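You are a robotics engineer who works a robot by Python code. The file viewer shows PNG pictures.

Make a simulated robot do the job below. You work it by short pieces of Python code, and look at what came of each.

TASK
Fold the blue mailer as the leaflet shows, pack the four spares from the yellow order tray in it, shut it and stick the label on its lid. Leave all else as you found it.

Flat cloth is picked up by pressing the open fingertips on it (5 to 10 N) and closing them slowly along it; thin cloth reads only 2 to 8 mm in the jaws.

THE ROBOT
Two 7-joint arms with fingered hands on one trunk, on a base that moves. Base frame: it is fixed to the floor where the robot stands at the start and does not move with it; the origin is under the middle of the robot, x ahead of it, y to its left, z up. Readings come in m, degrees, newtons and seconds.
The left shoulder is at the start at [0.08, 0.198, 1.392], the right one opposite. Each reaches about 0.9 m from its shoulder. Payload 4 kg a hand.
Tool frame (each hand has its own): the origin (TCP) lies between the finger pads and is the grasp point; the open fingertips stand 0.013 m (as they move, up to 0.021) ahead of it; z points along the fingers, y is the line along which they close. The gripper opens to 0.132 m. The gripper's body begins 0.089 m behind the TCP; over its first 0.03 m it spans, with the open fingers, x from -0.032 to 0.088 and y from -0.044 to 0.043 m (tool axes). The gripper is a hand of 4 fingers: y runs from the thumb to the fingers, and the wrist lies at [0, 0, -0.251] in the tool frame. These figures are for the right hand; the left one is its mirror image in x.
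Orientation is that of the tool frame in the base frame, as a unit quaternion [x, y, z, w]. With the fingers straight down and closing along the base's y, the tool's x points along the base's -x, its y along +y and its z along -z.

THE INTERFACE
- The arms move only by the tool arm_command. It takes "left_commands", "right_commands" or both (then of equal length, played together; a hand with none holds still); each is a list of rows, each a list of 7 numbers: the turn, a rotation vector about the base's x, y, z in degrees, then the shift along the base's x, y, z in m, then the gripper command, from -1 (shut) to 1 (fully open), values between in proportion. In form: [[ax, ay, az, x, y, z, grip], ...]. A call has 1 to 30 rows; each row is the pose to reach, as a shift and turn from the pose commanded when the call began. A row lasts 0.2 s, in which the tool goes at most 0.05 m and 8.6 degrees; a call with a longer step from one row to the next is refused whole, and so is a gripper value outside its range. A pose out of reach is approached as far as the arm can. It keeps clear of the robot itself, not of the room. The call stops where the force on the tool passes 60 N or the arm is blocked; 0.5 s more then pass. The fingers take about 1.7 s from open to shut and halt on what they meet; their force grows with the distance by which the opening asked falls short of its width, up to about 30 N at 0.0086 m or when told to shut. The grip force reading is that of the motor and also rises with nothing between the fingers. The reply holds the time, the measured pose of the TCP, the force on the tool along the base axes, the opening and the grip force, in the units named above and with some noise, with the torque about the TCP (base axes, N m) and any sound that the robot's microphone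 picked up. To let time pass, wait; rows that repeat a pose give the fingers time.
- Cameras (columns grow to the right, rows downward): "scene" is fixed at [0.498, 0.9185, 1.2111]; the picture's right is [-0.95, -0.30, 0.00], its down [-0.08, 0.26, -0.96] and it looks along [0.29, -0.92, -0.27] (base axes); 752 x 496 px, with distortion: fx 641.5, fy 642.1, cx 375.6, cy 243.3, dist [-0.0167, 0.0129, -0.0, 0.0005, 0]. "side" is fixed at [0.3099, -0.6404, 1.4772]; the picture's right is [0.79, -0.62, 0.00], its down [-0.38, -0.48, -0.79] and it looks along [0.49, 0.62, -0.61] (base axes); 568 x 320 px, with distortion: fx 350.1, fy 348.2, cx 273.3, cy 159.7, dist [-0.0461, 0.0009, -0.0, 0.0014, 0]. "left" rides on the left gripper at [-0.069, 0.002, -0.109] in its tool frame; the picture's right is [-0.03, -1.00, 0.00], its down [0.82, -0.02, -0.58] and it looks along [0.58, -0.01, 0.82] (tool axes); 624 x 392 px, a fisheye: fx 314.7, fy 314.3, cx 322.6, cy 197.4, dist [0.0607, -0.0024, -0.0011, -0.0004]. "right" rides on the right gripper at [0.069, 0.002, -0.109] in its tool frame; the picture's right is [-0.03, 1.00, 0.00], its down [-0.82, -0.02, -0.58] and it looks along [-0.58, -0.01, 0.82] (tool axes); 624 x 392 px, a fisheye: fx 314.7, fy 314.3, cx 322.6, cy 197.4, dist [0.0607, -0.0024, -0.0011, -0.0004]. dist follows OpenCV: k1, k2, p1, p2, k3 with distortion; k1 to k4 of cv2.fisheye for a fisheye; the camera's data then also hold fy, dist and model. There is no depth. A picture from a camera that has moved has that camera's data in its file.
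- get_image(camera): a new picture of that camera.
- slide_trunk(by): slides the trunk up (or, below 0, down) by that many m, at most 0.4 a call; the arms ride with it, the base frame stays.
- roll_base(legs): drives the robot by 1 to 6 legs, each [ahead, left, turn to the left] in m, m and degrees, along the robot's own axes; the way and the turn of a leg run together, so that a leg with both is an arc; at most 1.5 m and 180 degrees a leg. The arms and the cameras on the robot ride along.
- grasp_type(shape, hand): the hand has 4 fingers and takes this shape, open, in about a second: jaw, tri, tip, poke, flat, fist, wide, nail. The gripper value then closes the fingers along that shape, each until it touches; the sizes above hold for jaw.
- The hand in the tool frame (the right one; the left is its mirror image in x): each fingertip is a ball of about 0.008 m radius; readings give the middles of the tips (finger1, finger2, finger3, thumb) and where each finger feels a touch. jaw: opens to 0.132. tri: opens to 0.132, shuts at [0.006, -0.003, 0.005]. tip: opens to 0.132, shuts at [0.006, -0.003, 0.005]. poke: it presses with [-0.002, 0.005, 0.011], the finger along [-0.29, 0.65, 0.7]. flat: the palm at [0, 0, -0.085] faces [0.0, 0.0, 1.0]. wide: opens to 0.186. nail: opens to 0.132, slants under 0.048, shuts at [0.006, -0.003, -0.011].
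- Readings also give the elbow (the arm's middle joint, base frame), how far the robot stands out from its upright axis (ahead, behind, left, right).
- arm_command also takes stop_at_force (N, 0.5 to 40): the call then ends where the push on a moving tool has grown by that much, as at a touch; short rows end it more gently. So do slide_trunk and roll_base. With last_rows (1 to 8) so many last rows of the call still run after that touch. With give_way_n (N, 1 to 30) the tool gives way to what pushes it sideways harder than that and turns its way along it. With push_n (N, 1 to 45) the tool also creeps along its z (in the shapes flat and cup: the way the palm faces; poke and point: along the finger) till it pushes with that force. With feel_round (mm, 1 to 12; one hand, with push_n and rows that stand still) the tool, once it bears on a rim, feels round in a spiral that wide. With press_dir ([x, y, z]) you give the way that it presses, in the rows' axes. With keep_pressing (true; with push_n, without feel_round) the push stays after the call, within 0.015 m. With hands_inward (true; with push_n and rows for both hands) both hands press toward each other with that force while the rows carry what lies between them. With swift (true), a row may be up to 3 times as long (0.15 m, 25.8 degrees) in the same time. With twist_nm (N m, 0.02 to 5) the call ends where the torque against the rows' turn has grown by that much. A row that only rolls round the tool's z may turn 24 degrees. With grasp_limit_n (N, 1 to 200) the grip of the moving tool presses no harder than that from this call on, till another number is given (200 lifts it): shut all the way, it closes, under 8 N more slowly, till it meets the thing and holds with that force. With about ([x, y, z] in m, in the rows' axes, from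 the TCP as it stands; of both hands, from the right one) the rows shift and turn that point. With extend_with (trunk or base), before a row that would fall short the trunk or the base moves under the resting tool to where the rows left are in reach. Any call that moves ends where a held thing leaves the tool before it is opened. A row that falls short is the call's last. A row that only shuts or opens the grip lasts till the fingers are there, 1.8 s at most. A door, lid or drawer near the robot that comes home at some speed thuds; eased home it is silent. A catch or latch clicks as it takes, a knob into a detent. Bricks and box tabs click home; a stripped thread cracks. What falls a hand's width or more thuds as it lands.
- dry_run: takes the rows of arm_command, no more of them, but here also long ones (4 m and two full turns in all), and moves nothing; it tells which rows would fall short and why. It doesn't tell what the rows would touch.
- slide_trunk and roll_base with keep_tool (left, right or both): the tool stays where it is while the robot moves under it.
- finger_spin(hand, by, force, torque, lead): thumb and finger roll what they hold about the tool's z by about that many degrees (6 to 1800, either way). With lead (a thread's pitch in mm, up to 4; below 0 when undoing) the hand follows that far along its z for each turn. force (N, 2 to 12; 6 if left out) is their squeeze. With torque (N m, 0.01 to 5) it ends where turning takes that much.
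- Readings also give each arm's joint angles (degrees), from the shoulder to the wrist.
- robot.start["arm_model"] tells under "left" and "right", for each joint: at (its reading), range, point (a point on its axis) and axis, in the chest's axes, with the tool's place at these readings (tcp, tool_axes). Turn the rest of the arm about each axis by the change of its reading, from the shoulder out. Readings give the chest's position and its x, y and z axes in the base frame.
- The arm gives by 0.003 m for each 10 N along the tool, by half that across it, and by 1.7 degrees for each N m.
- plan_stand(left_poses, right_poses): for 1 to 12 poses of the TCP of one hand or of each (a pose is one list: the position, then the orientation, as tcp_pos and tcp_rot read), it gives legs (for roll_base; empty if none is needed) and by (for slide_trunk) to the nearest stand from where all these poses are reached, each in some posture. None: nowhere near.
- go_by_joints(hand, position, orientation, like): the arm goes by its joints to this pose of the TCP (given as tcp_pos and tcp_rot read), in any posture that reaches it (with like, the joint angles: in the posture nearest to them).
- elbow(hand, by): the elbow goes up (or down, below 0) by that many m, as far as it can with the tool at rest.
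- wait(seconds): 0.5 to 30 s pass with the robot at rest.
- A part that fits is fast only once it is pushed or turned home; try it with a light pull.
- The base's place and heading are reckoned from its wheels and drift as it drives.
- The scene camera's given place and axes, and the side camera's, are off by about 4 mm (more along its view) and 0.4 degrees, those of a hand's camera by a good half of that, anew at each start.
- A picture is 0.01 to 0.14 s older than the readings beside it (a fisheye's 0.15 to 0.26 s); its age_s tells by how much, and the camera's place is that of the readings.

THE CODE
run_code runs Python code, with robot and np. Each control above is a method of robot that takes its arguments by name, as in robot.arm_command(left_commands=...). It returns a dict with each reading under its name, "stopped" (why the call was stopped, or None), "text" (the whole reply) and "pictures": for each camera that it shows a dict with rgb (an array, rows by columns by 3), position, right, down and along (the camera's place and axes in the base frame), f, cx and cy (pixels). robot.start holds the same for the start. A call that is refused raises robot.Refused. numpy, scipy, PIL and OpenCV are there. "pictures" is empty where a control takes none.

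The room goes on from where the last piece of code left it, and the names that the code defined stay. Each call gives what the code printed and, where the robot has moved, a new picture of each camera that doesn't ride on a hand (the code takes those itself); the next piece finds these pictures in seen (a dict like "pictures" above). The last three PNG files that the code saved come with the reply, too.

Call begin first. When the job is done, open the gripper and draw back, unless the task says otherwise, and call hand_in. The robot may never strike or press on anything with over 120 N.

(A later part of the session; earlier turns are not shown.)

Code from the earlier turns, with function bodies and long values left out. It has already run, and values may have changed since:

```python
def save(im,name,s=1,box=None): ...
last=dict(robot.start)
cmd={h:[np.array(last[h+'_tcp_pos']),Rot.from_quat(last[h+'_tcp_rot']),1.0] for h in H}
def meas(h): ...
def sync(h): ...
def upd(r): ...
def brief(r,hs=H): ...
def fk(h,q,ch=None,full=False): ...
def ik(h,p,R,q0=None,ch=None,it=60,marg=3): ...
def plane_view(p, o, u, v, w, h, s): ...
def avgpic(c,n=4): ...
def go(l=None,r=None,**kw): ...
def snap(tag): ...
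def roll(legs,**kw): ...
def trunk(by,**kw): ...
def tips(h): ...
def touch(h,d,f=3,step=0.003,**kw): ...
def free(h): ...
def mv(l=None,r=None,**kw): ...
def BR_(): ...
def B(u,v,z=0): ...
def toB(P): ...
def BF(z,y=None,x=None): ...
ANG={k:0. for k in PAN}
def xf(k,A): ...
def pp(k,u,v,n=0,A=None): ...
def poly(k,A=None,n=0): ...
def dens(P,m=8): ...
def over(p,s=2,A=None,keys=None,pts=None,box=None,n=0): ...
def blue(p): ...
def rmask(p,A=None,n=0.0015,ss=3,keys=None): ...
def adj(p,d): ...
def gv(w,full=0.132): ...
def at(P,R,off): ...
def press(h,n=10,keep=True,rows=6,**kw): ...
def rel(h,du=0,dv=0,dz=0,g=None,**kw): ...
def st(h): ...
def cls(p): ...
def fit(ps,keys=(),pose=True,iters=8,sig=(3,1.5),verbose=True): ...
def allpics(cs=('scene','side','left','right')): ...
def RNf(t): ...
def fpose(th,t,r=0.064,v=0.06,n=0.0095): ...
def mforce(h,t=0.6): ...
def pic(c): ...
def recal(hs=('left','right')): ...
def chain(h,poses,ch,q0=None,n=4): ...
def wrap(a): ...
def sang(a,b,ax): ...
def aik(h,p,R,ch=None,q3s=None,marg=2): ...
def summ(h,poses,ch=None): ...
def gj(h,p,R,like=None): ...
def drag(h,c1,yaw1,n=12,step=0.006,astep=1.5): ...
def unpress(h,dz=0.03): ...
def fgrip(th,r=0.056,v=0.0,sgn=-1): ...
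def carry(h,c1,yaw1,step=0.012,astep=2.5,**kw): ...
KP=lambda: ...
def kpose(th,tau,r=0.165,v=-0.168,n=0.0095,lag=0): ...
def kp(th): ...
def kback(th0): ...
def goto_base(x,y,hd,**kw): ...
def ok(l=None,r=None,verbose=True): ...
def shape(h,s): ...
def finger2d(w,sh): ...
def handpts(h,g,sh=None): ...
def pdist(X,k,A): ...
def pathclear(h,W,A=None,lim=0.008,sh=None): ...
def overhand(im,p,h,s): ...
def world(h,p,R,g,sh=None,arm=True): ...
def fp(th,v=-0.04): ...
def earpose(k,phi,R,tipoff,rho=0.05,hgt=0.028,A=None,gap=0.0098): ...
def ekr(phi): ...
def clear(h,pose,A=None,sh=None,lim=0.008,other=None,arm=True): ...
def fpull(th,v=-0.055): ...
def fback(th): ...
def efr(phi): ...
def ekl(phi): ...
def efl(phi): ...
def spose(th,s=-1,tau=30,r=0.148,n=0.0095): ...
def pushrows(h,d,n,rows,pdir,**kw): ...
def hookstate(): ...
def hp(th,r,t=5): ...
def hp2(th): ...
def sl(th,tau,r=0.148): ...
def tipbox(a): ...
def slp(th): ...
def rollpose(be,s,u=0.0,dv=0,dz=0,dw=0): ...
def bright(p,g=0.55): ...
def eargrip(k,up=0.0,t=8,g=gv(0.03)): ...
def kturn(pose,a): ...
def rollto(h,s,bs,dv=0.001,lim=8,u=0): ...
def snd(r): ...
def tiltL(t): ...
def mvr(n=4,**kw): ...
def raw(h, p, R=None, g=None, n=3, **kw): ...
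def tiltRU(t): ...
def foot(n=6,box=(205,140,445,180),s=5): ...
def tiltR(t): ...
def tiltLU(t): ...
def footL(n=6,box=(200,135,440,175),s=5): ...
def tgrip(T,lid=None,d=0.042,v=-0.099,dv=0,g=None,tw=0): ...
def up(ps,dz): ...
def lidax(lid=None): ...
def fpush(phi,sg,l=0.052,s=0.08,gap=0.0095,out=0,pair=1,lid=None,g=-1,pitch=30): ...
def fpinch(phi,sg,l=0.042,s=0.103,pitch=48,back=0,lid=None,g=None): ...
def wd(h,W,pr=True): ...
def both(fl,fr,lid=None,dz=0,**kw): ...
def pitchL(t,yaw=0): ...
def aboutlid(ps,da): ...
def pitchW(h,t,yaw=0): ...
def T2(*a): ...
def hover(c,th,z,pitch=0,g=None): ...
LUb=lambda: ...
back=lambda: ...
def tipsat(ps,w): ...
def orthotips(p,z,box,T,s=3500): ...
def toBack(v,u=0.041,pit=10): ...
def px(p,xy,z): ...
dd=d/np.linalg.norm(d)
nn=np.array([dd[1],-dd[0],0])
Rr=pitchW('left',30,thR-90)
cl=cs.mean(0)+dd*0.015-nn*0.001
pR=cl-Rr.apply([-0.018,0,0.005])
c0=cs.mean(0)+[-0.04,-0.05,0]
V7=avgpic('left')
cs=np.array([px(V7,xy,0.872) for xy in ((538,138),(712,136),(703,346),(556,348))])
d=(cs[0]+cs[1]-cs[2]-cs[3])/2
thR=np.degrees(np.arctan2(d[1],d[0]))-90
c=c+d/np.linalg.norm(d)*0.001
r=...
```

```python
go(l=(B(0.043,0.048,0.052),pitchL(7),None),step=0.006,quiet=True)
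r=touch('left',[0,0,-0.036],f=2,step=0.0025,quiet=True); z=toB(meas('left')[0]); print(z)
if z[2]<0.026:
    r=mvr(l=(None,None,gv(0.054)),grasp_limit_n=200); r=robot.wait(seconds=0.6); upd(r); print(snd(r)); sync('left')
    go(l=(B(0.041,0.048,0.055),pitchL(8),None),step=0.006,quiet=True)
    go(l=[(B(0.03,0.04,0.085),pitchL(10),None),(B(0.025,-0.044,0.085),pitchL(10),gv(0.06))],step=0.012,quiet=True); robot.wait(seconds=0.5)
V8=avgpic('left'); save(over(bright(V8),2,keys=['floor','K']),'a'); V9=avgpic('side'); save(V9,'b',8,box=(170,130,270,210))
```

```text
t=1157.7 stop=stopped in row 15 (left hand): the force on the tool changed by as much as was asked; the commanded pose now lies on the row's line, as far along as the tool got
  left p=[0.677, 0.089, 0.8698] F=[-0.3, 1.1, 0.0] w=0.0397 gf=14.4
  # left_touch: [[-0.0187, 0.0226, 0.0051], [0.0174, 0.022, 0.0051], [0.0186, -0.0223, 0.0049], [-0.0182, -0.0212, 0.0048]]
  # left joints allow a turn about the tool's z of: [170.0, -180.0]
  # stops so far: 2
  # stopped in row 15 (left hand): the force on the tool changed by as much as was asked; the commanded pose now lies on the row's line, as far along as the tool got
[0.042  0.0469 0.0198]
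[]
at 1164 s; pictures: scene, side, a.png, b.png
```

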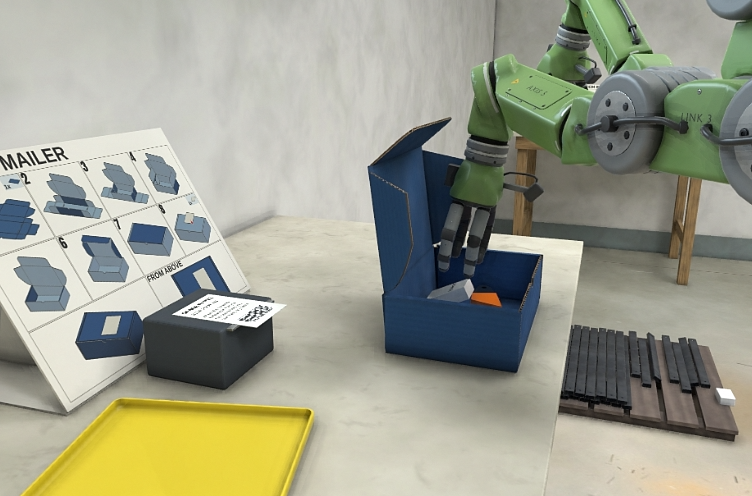

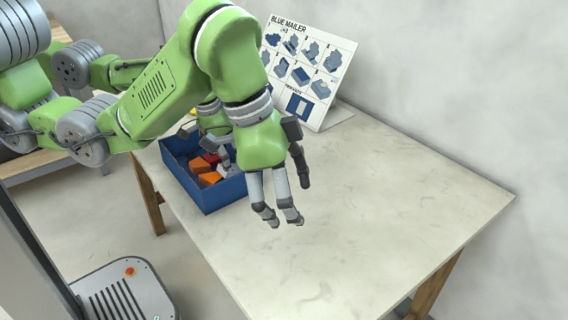

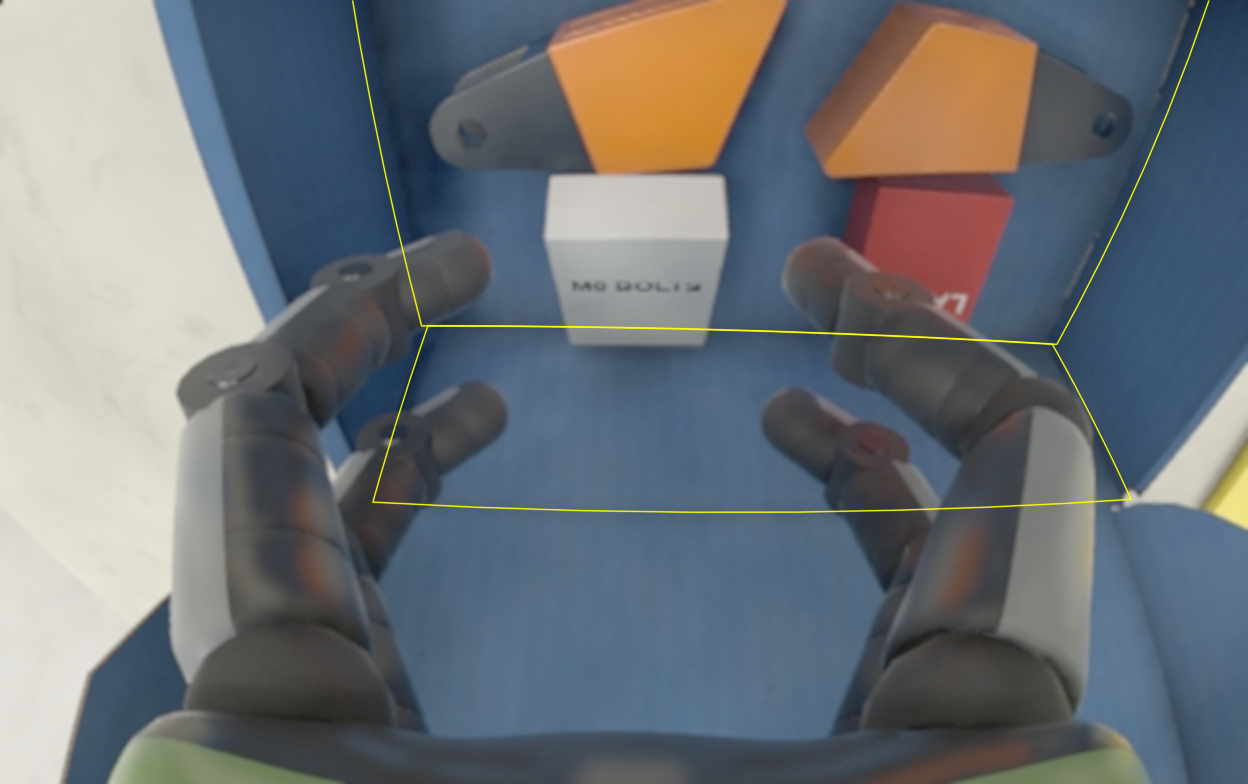

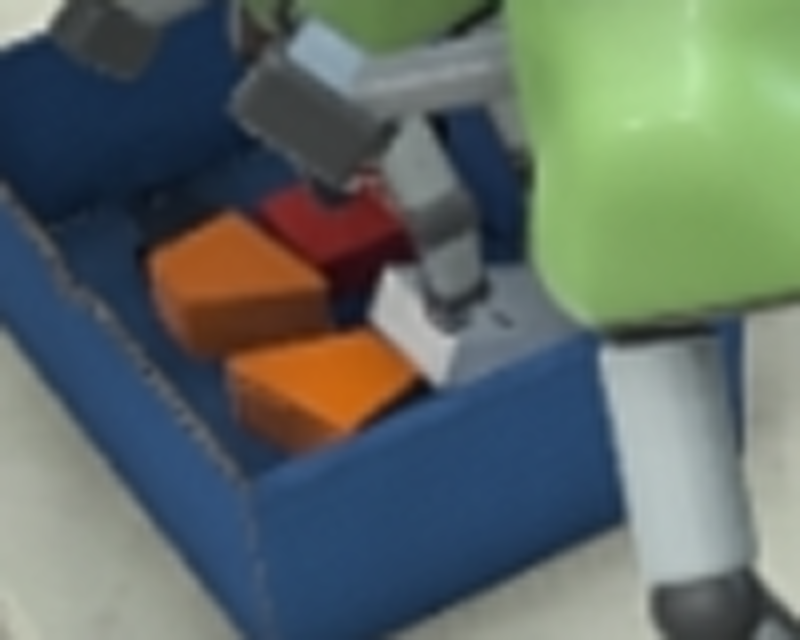

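```python
vW=(toB(px(V8,(545,239),0.896))[1]+toB(px(V8,(728,240),0.896))[1])/2; print(vW,toB(px(V8,(545,239),0.896)),toB(px(V8,(550,176),0.877)))
Rw=pitchL(10)
def fp(u,z): return (B(u,vW,z)-Rw.apply([-0.018,0,0.005]),Rw,None)
go(l=fp(0.026,0.06),step=0.008,quiet=True)
r=touch('left',fp(0.026,0.033)[0]-cmd['left'][0],f=2.5,step=0.003,quiet=True); print(toB(meas('left')[0]),toB(fp(0.026,0.033)[0]))
r=mvr(l=(None,None,gv(0.036)),grasp_limit_n=6); r=robot.wait(seconds=1.0); upd(r); brief(r,['left'])
r=mvr(l=fp(0.0305,0.033),step=0.002); print(last['left_force'])
r=touch('left',[0,0,-0.014],f=2,step=0.002,quiet=True); print(toB(meas('left')[0]))
r=mvr(l=(None,None,gv(0.056)),grasp_limit_n=200); r=robot.wait(seconds=0.8); upd(r); print(snd(r)); sync('left')
go(l=[fp(0.028,0.06),(B(0.02,-0.04,0.10),Rw,None),(B(-0.01,0.0,0.125),pitchL(5),gv(0.09))],step=0.01,quiet=True); robot.wait(seconds=0.5)
V8=avgpic('left'); save(over(bright(V8),2,keys=['floor','K']),'a')
```

```text
-0.04817581064090583 [ 0.0198 -0.0707  0.046 ] [ 0.0117 -0.0712  0.027 ]
[ 0.0429 -0.0471  0.0419] [ 0.0429 -0.0482  0.041 ]
t=1170.2 stop=None
  left p=[0.6739, -0.0047, 0.8921] F=[-0.3, -0.1, 0.3] w=0.0380 gf=6.1
  # left_mean force: [-0.13, 0.42, 0.29]
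  # left_touch: [[-0.0185, 0.0223, 0.004], -, -, [-0.0186, -0.0227, 0.0049]]
  # right_mean force: [0.29, 0.18, -0.06]
  # stops so far: 2
[0.3, 0.6, -0.3]
t=1172.2 stop=stopped in row 3 (left hand): the force on the tool changed by as much as was asked; the commanded pose now lies on the row's line, as far along as the tool got
  left p=[0.6773, -0.0076, 0.8888] F=[-1.3, 0.1, 0.3] w=0.0380 gf=6.1
  # left_touch: [[-0.0185, 0.0234, 0.0052], [0.0135, 0.0157, 0.0119], -, [-0.0179, -0.0238, 0.0046]]
  # left joints allow a turn about the tool's z of: [170.0, -180.0]
  # stops so far: 2
  # stopped in row 3 (left hand): the force on the tool changed by as much as was asked; the commanded pose now lies on the row's line, as far along as the tool got
[ 0.0465 -0.0496  0.0388]
[]
at 1178 s; pictures: scene, side, a.png
```

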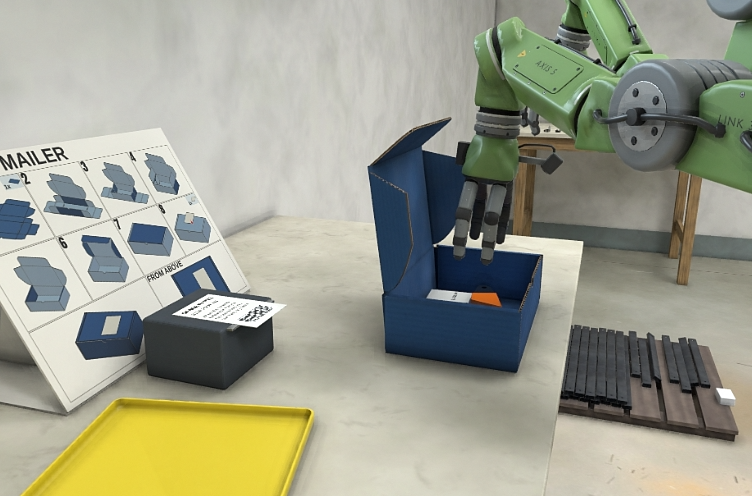

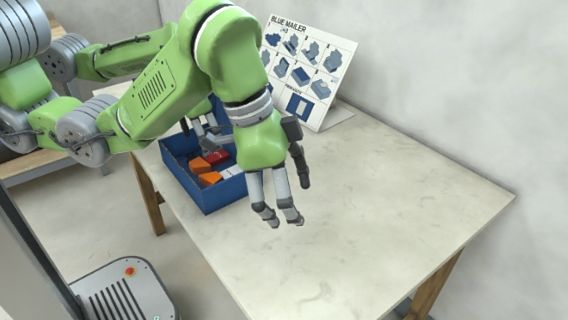

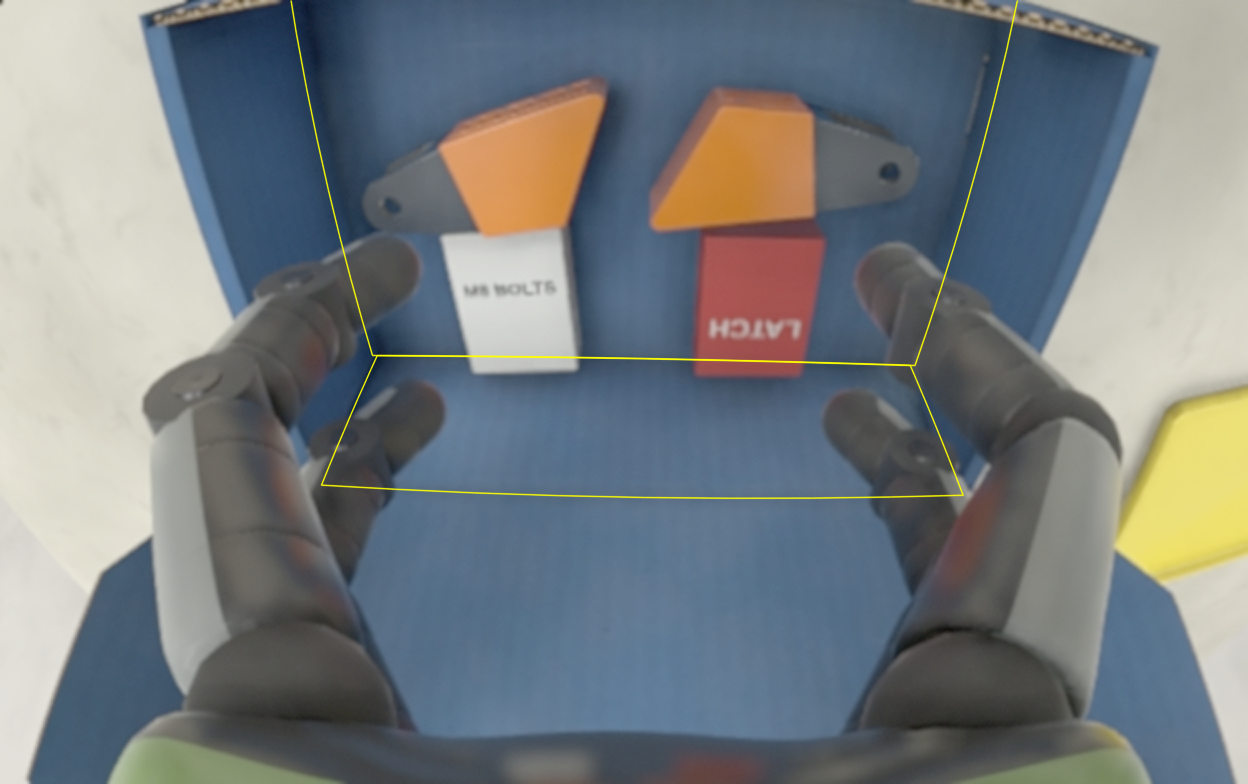

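```python
WL=[(B(-0.03,0.15,0.135),pitchL(10),gv(0.035)),(np.array([0.68,0.36,1.03]),pitchW('left',20,-10),None)]
wd('left',WL); pathclear('left',WL,lim=0.01); go(l=WL,step=0.02,astep=5,quiet=True)
r=roll([[-0.22,0,0]])
bx,by,_=last['robot x, y, heading']
WR=[(np.array([bx+0.47,by-0.42,1.08]),pitchW('right',25,-20),gv(0.035)),(np.array([bx+0.52,by-0.20,1.08]),pitchW('right',35,10),None)]
WL=[(np.array([bx+0.52,by+0.20,1.08]),pitchW('left',35,-10),None)]
wd('right',WR); wd('left',WL)
go(l=WL,r=WR,step=0.02,astep=5,quiet=True)
r=goto_base(0.0,0.07,-2.5)
P=allpics(); fit([P['left'],P['right']],['lid','fL','fR'])
save(over(bright(P['left']),2),'a'); save(over(bright(P['right']),2),'b')
```

```text
left wrist horiz min 0.299 end 0.299, dist max 0.488, dz -0.09..-0.06
left path of 24 {}
t=1184.2 stop=None
  left p=[0.465, 0.3597, 1.0262] F=[0.6, -0.5, 0.5] w=0.0340 gf=0.2
  right p=[0.3445, -0.3615, 1.1071] F=[1.2, 0.9, -0.1] w=0.0584 gf=0.1
  # stops so far: 2
[0.0046, 0.2468, 0.2] [0.0138, 0.2474, 1.3194]
right wrist horiz min 0.291 end 0.292, dist max 0.391, dz -0.03..0.02
left wrist horiz min 0.290 end 0.292, dist max 0.299, dz -0.05..-0.03
t=1192.6 stop=None
  left p=[0.5243, 0.2442, 1.0825] F=[0.2, 1.1, -0.2] w=0.0343 gf=0.1
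  right p=[0.5052, -0.1536, 1.083] F=[0.3, -0.4, -0.3] w=0.0339 gf=0.1
  # stops so far: 2
[-0.0005, 0.07, -2.5] [0.0009, 0.0696, 1.3198]
fit {'x': 0.6334, 'y': 0.0429, 'yaw': -2.9803, 'lid': -4.4199, 'fL': 58.1022, 'fR': 61.1252} cost 616.5
at 1193 s; pictures: scene, side, a.png, b.png
```

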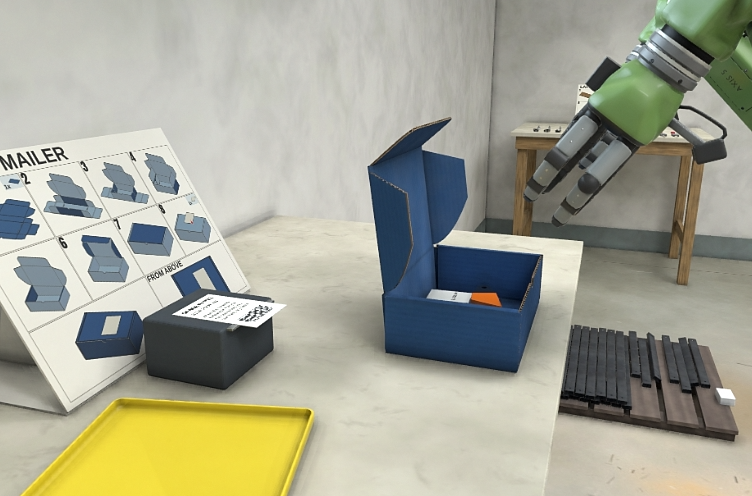

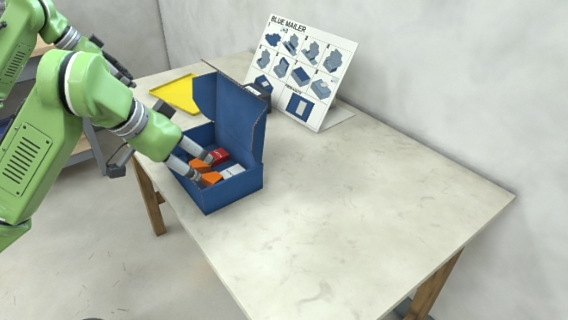

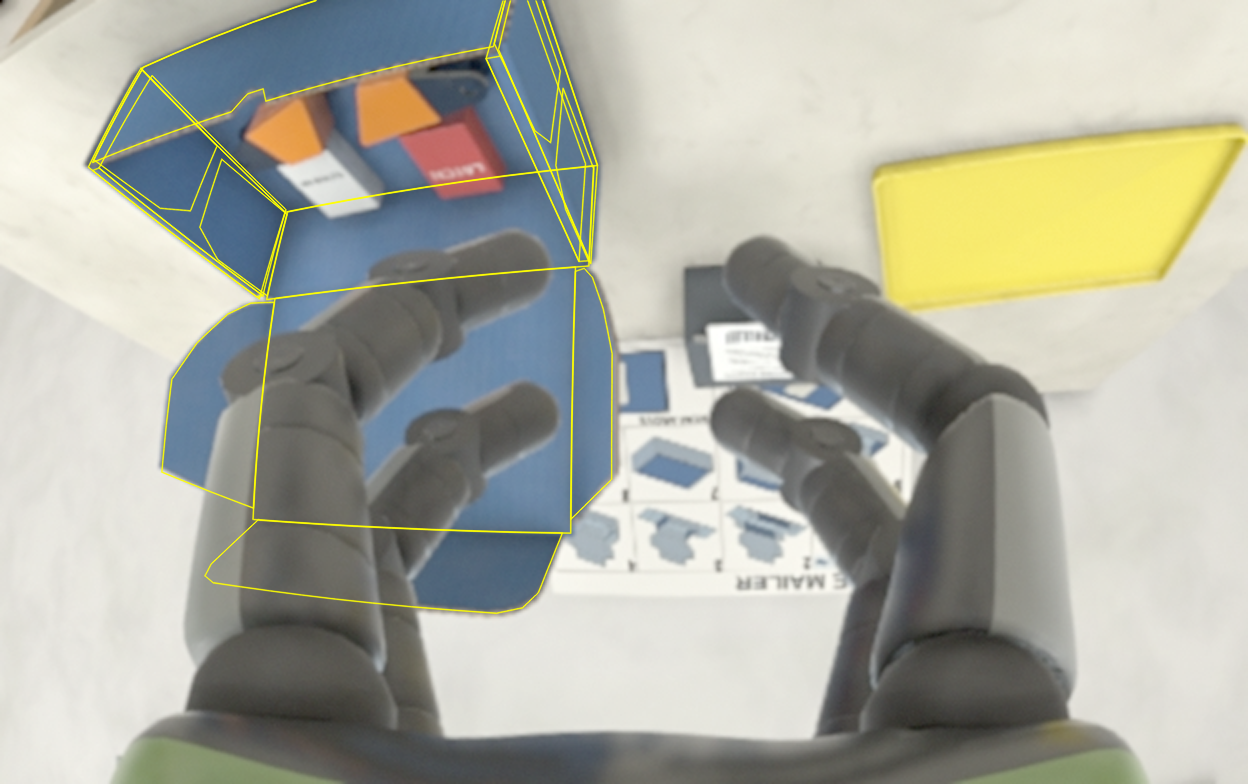

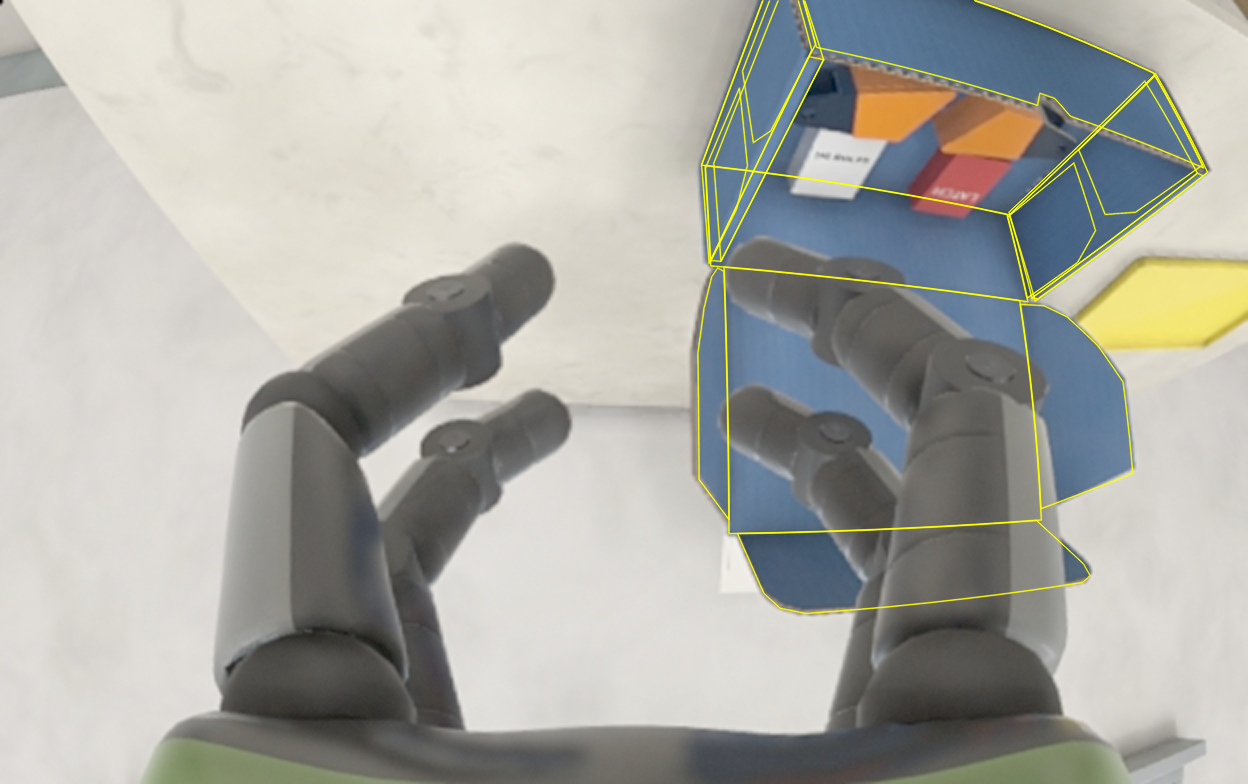

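```python
def seq(sg,f0):
    return [fpinch(f0,sg,back=0.065),fpinch(f0,sg),fpinch(76,sg),fpinch(93,sg)]+[fpinch(93,sg,lid=a) for a in (5,15,25,37)]
SL_,SR_=seq(1,58),seq(-1,61)
wd('left',SL_); wd('right',SR_); print(ok(SL_,SR_))
for h,S in (('left',SL_),('right',SR_)):
    for i in (1,3,5,7):
        s=aik(h,*S[i][:2]); s=s[s[:,5]<0]
        print(h,i,len(s),s[np.argmax(s[:,1])].round(0) if len(s) else None,s[np.argmin(s[:,1])].round(0) if len(s) else None)
for a in (15,25,37,42): print(a,clear('left',fpinch(93,1,lid=a,g=-1),A={'lid':a,'fL':93,'fR':93},lim=0.012,other=fpinch(93,-1,lid=a,g=-1)))
```

```text
left wrist horiz min 0.318 end 0.320, dist max 0.516, dz -0.26..-0.02
right wrist horiz min 0.315 end 0.319, dist max 0.506, dz -0.26..-0.02
True
left 1 27 [   4.   53.  -24.   99.   65. -123.  -73.] [  4.  14.  76.  17.  52. -96. -94.]
left 3 30 [ -11.   49.  -24.  106.   34. -122.  -38.] [-11.   5.  84.  19.  19. -90. -51.]
left 5 30 [-13.  29. -24. 124.  15. -93. -50.] [-13. -28.  92.  42.   2. -63. -54.]
left 7 30 [-16.  10. -24. 125. -16. -46. -50.] [-16. -48.  92.  43. -50. -24. -23.]
right 1 28 [   3.   51.  -24.  102.   63. -123.  -69.] [  3.  10.  80.  17.  48. -94. -91.]
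right 3 30 [ -11.   49.  -24.  106.   34. -122.  -37.] [-11.   5.  84.  20.  18. -91. -49.]
right 5 30 [-14.  29. -24. 125.  14. -93. -48.] [-14. -29.  92.  42.   1. -64. -52.]
right 7 30 [-17.   9. -24. 125. -18. -47. -47.] [-17. -48.  92.  43. -52. -26. -20.]
15 {'tip+1/fL': -2, 'dist+1/fL': 5, 'tip-1/fL': -1, 'dist-1/fL': 5}
25 {'tip+1/fL': -1, 'dist+1/fL': 5, 'tip-1/fL': -2, 'dist-1/fL': 5}
37 {'tip+1/fL': -1, 'dist+1/fL': 5, 'tip-1/fL': -2, 'dist-1/fL': 5}
42 {'tip+1/fL': -1, 'dist+1/fL': 5, 'tip-1/fL': -2, 'dist-1/fL': 5}
at 1193 s; pictures: scene, side
```

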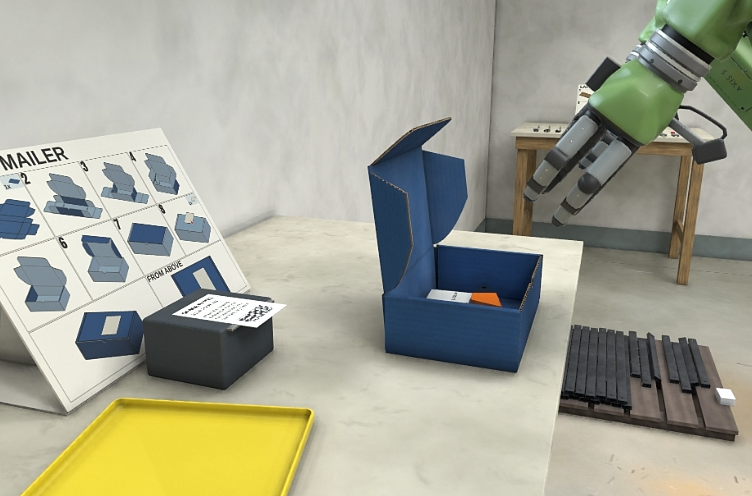

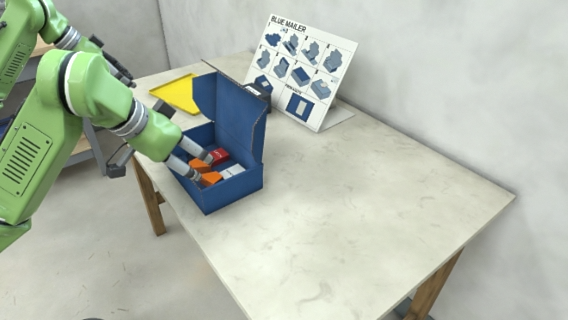

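```python
go(l=fpinch(58,1,back=0.065),r=fpinch(61,-1,back=0.065),step=0.015,astep=5,quiet=True); robot.wait(seconds=0.5)
P=allpics(); fit([P['left'],P['right']],['lid','fL','fR'])
go(l=fpinch(ANG['fL'],1),r=fpinch(ANG['fR'],-1),step=0.008,quiet=True)
r=mvr(l=(None,None,-1),r=(None,None,-1),grasp_limit_n=22); r=robot.wait(seconds=0.8); upd(r); brief(r)
for f in (70,82,94):
    if not both(f,f,dz=-0.001): break
ANG.update(fL=92,fR=92)
print(last['left_joint angles'],last['right_joint angles'])
P=allpics(); save(over(bright(P['left']),2,keys=['fL','IL','lid']),'a'); save(over(bright(P['right']),2,keys=['fR','IR','lid']),'b')
```

```text
fit {'x': 0.6376, 'y': 0.0426, 'yaw': -2.912, 'lid': -2.9745, 'fL': 59.8994, 'fR': 65.9438} cost 850.3
t=1202.9 stop=None
  left p=[0.7087, 0.1788, 1.0385] F=[0.1, 0.7, 0.1] w=0.0055 gf=21.9
  right p=[0.6932, -0.0977, 1.0354] F=[-0.4, 0.5, 0.5] w=0.0024 gf=21.7
  # left_mean force: [-0.02, -0.49, -0.19]
  # left_touch: [[-0.0182, -0.0022, 0.0052], [0.0188, -0.0012, 0.0029], [0.0187, -0.0045, 0.004], [-0.0191, -0.0044, 0.0042]]
  # right_mean force: [-0.19, 0.68, 0.06]
  # right_touch: [[0.018, -0.0002, 0.0042], [-0.019, 0.0023, 0.0034], [-0.018, -0.0013, 0.0037], [0.0193, -0.0025, 0.0046]]
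  # stops so far: 2
70 70 None [] [-0.8, 3.7, 1.5] [-0.9, -2.3, -2.1] 0.0055 0.0021
82 82 None [] [0.3, 3.5, 0.5] [0.1, -3.0, -0.6] 0.0054 0.0027
94 94 None [] [-0.2, 4.2, 0.1] [-0.5, -5.4, -1.4] 0.005 0.0027
[-11.4, 7.3, 62.5, 48.8, 22.4, -101.3, -45.5] [-11.7, 8.9, 58.6, 52.6, 22.5, -104.1, -43.4]
at 1206 s; pictures: scene, side, a.png, b.png
```

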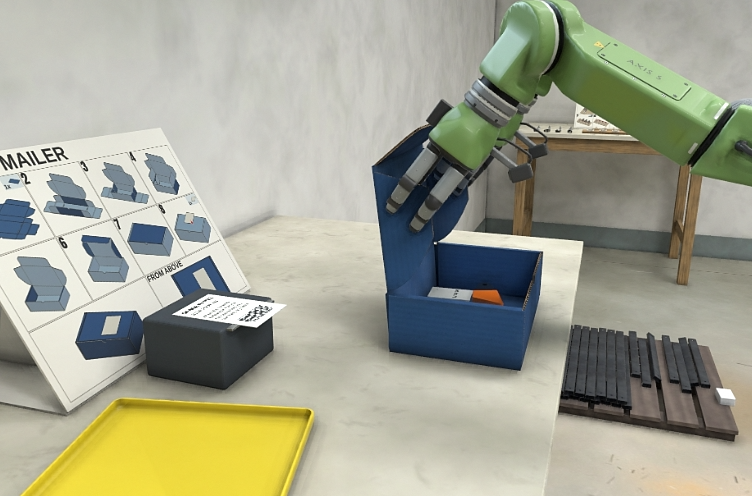

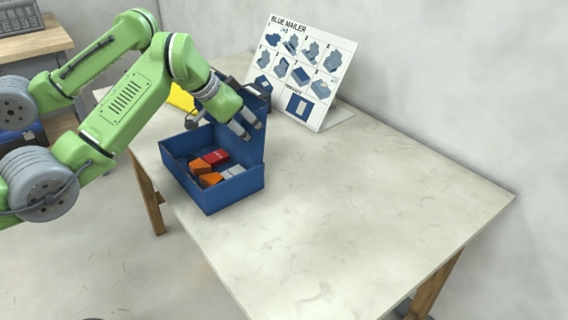

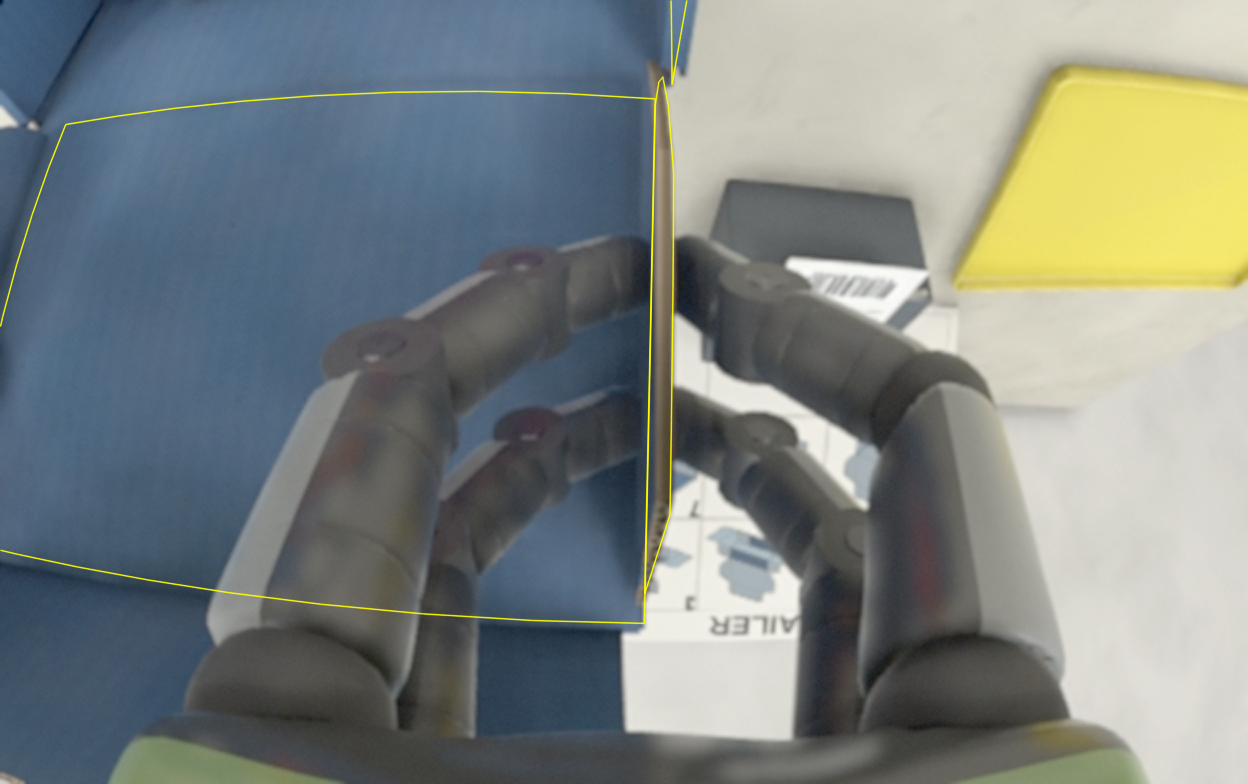

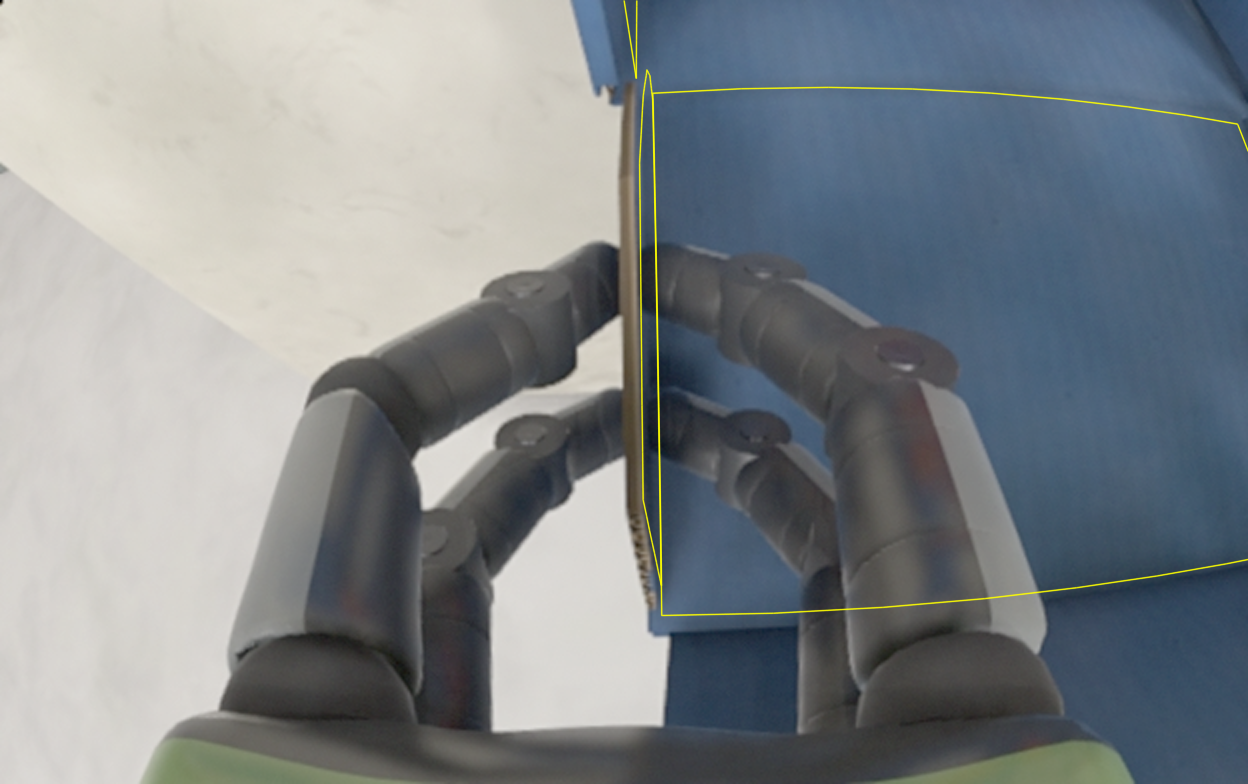

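```python
good=both(97,97,dz=-0.004)
for a in (2,8,14,20):
    if not good: break
    good=both(97,97,lid=a,dz=-0.004)
ANG['lid']=a
print(last['left_joint angles'],last['right_joint angles'])
P=allpics(); save(bright(P['left']),'a',2); save(bright(P['right']),'b',2); save(P['scene'],'c',3,box=(330,60,630,400))
```

```text
97 97 None [] [-0.7, 3.6, 3.5] [0.1, -5.4, -0.8] 0.005 0.0027
97 97 2 [] [-0.5, 3.8, 4.8] [-0.7, -5.3, -0.9] 0.005 0.0024
97 97 8 [] [-0.8, 4.1, 4.7] [-0.3, -4.2, 0.1] 0.005 0.0024
97 97 14 [] [-0.4, 4.0, 6.4] [-0.1, -5.0, -0.4] 0.0048 0.0028
97 97 20 [] [-2.3, 4.5, 7.6] [-0.1, -5.1, 0.0] 0.0048 0.0028
[-16.3, -18.4, 57.9, 75.1, -2.0, -69.6, -45.7] [-16.6, -15.7, 53.6, 78.0, -1.9, -72.7, -43.9]
at 1211 s; pictures: scene, side, a.png, b.png, c.png
```

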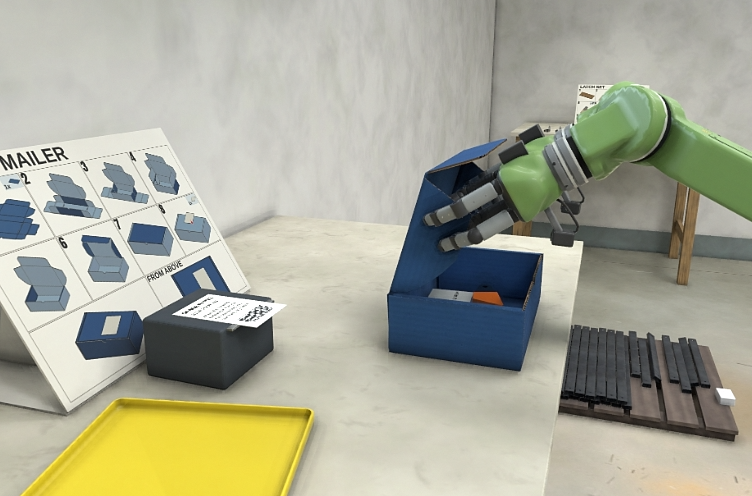

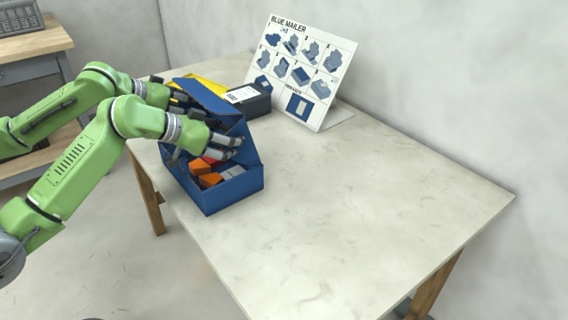

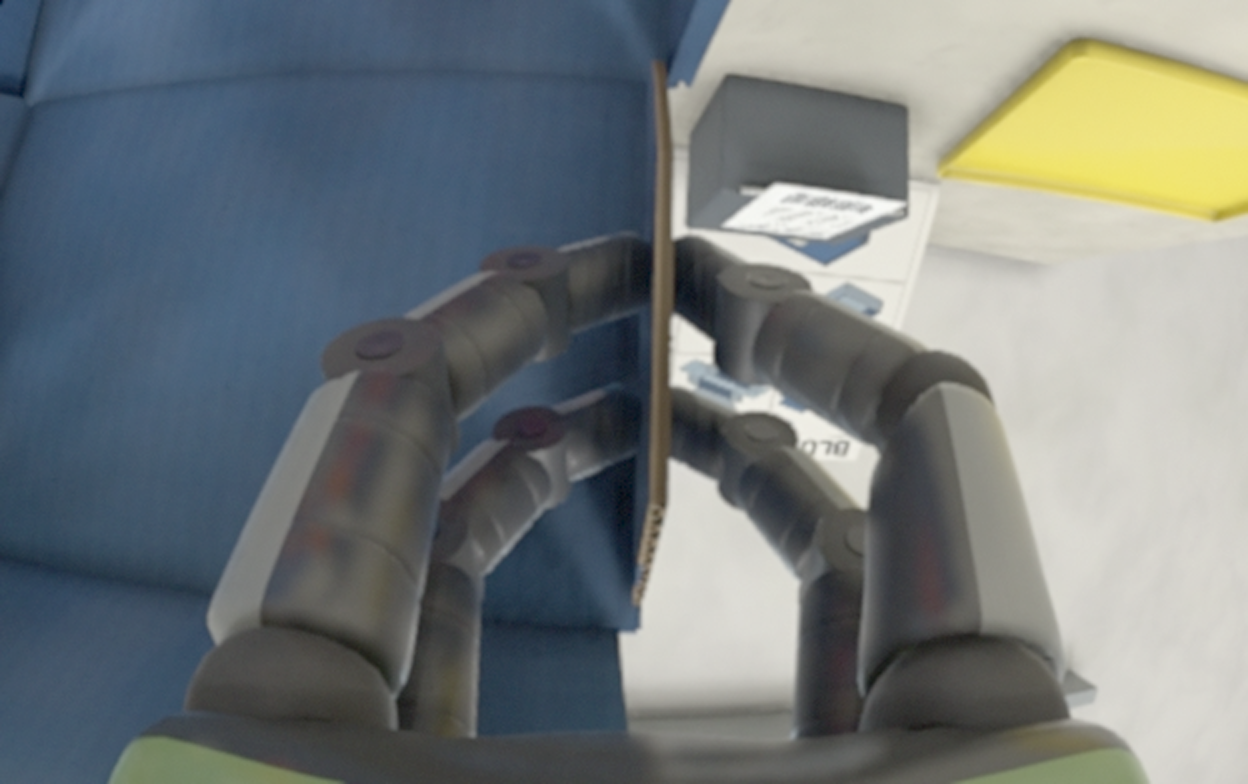

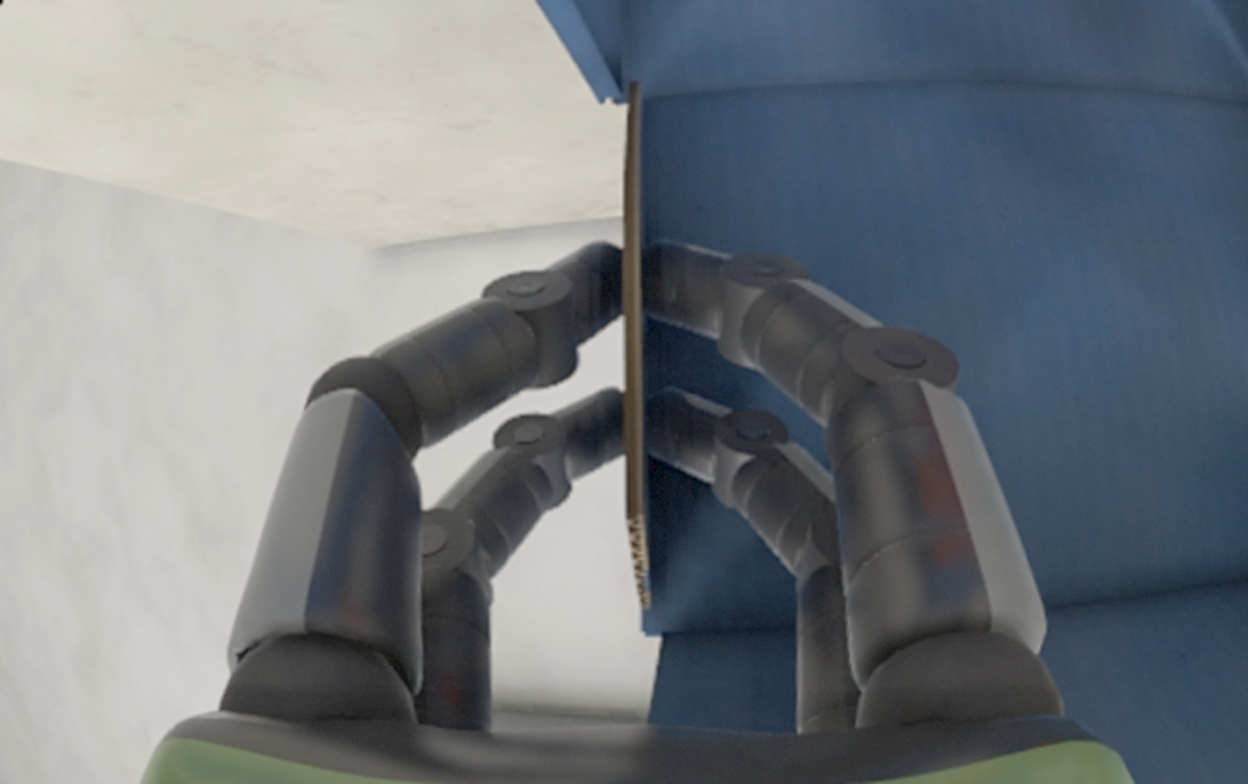

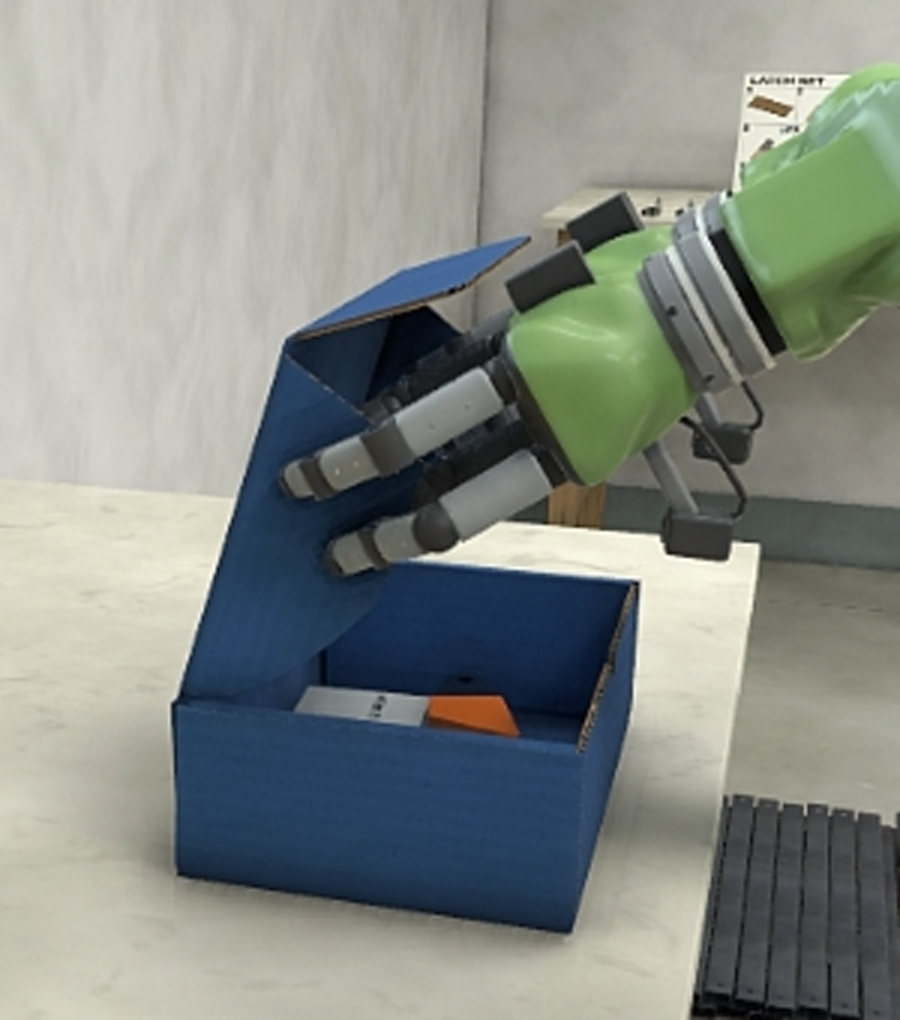

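```python
P=allpics()
save(P['scene'],'a',2,box=(150,60,620,420)); save(P['side'],'b',2.5,box=(80,0,500,320)); save(np.vstack([P['left']['rgb'],P['right']['rgb']]),'c',1.5)
print(last['left_force'],last['right_force'])
```

```text
[-2.3, 4.5, 7.6] [-0.1, -5.1, 0.0]
at 1211 s; pictures: a.png, b.png, c.png
```

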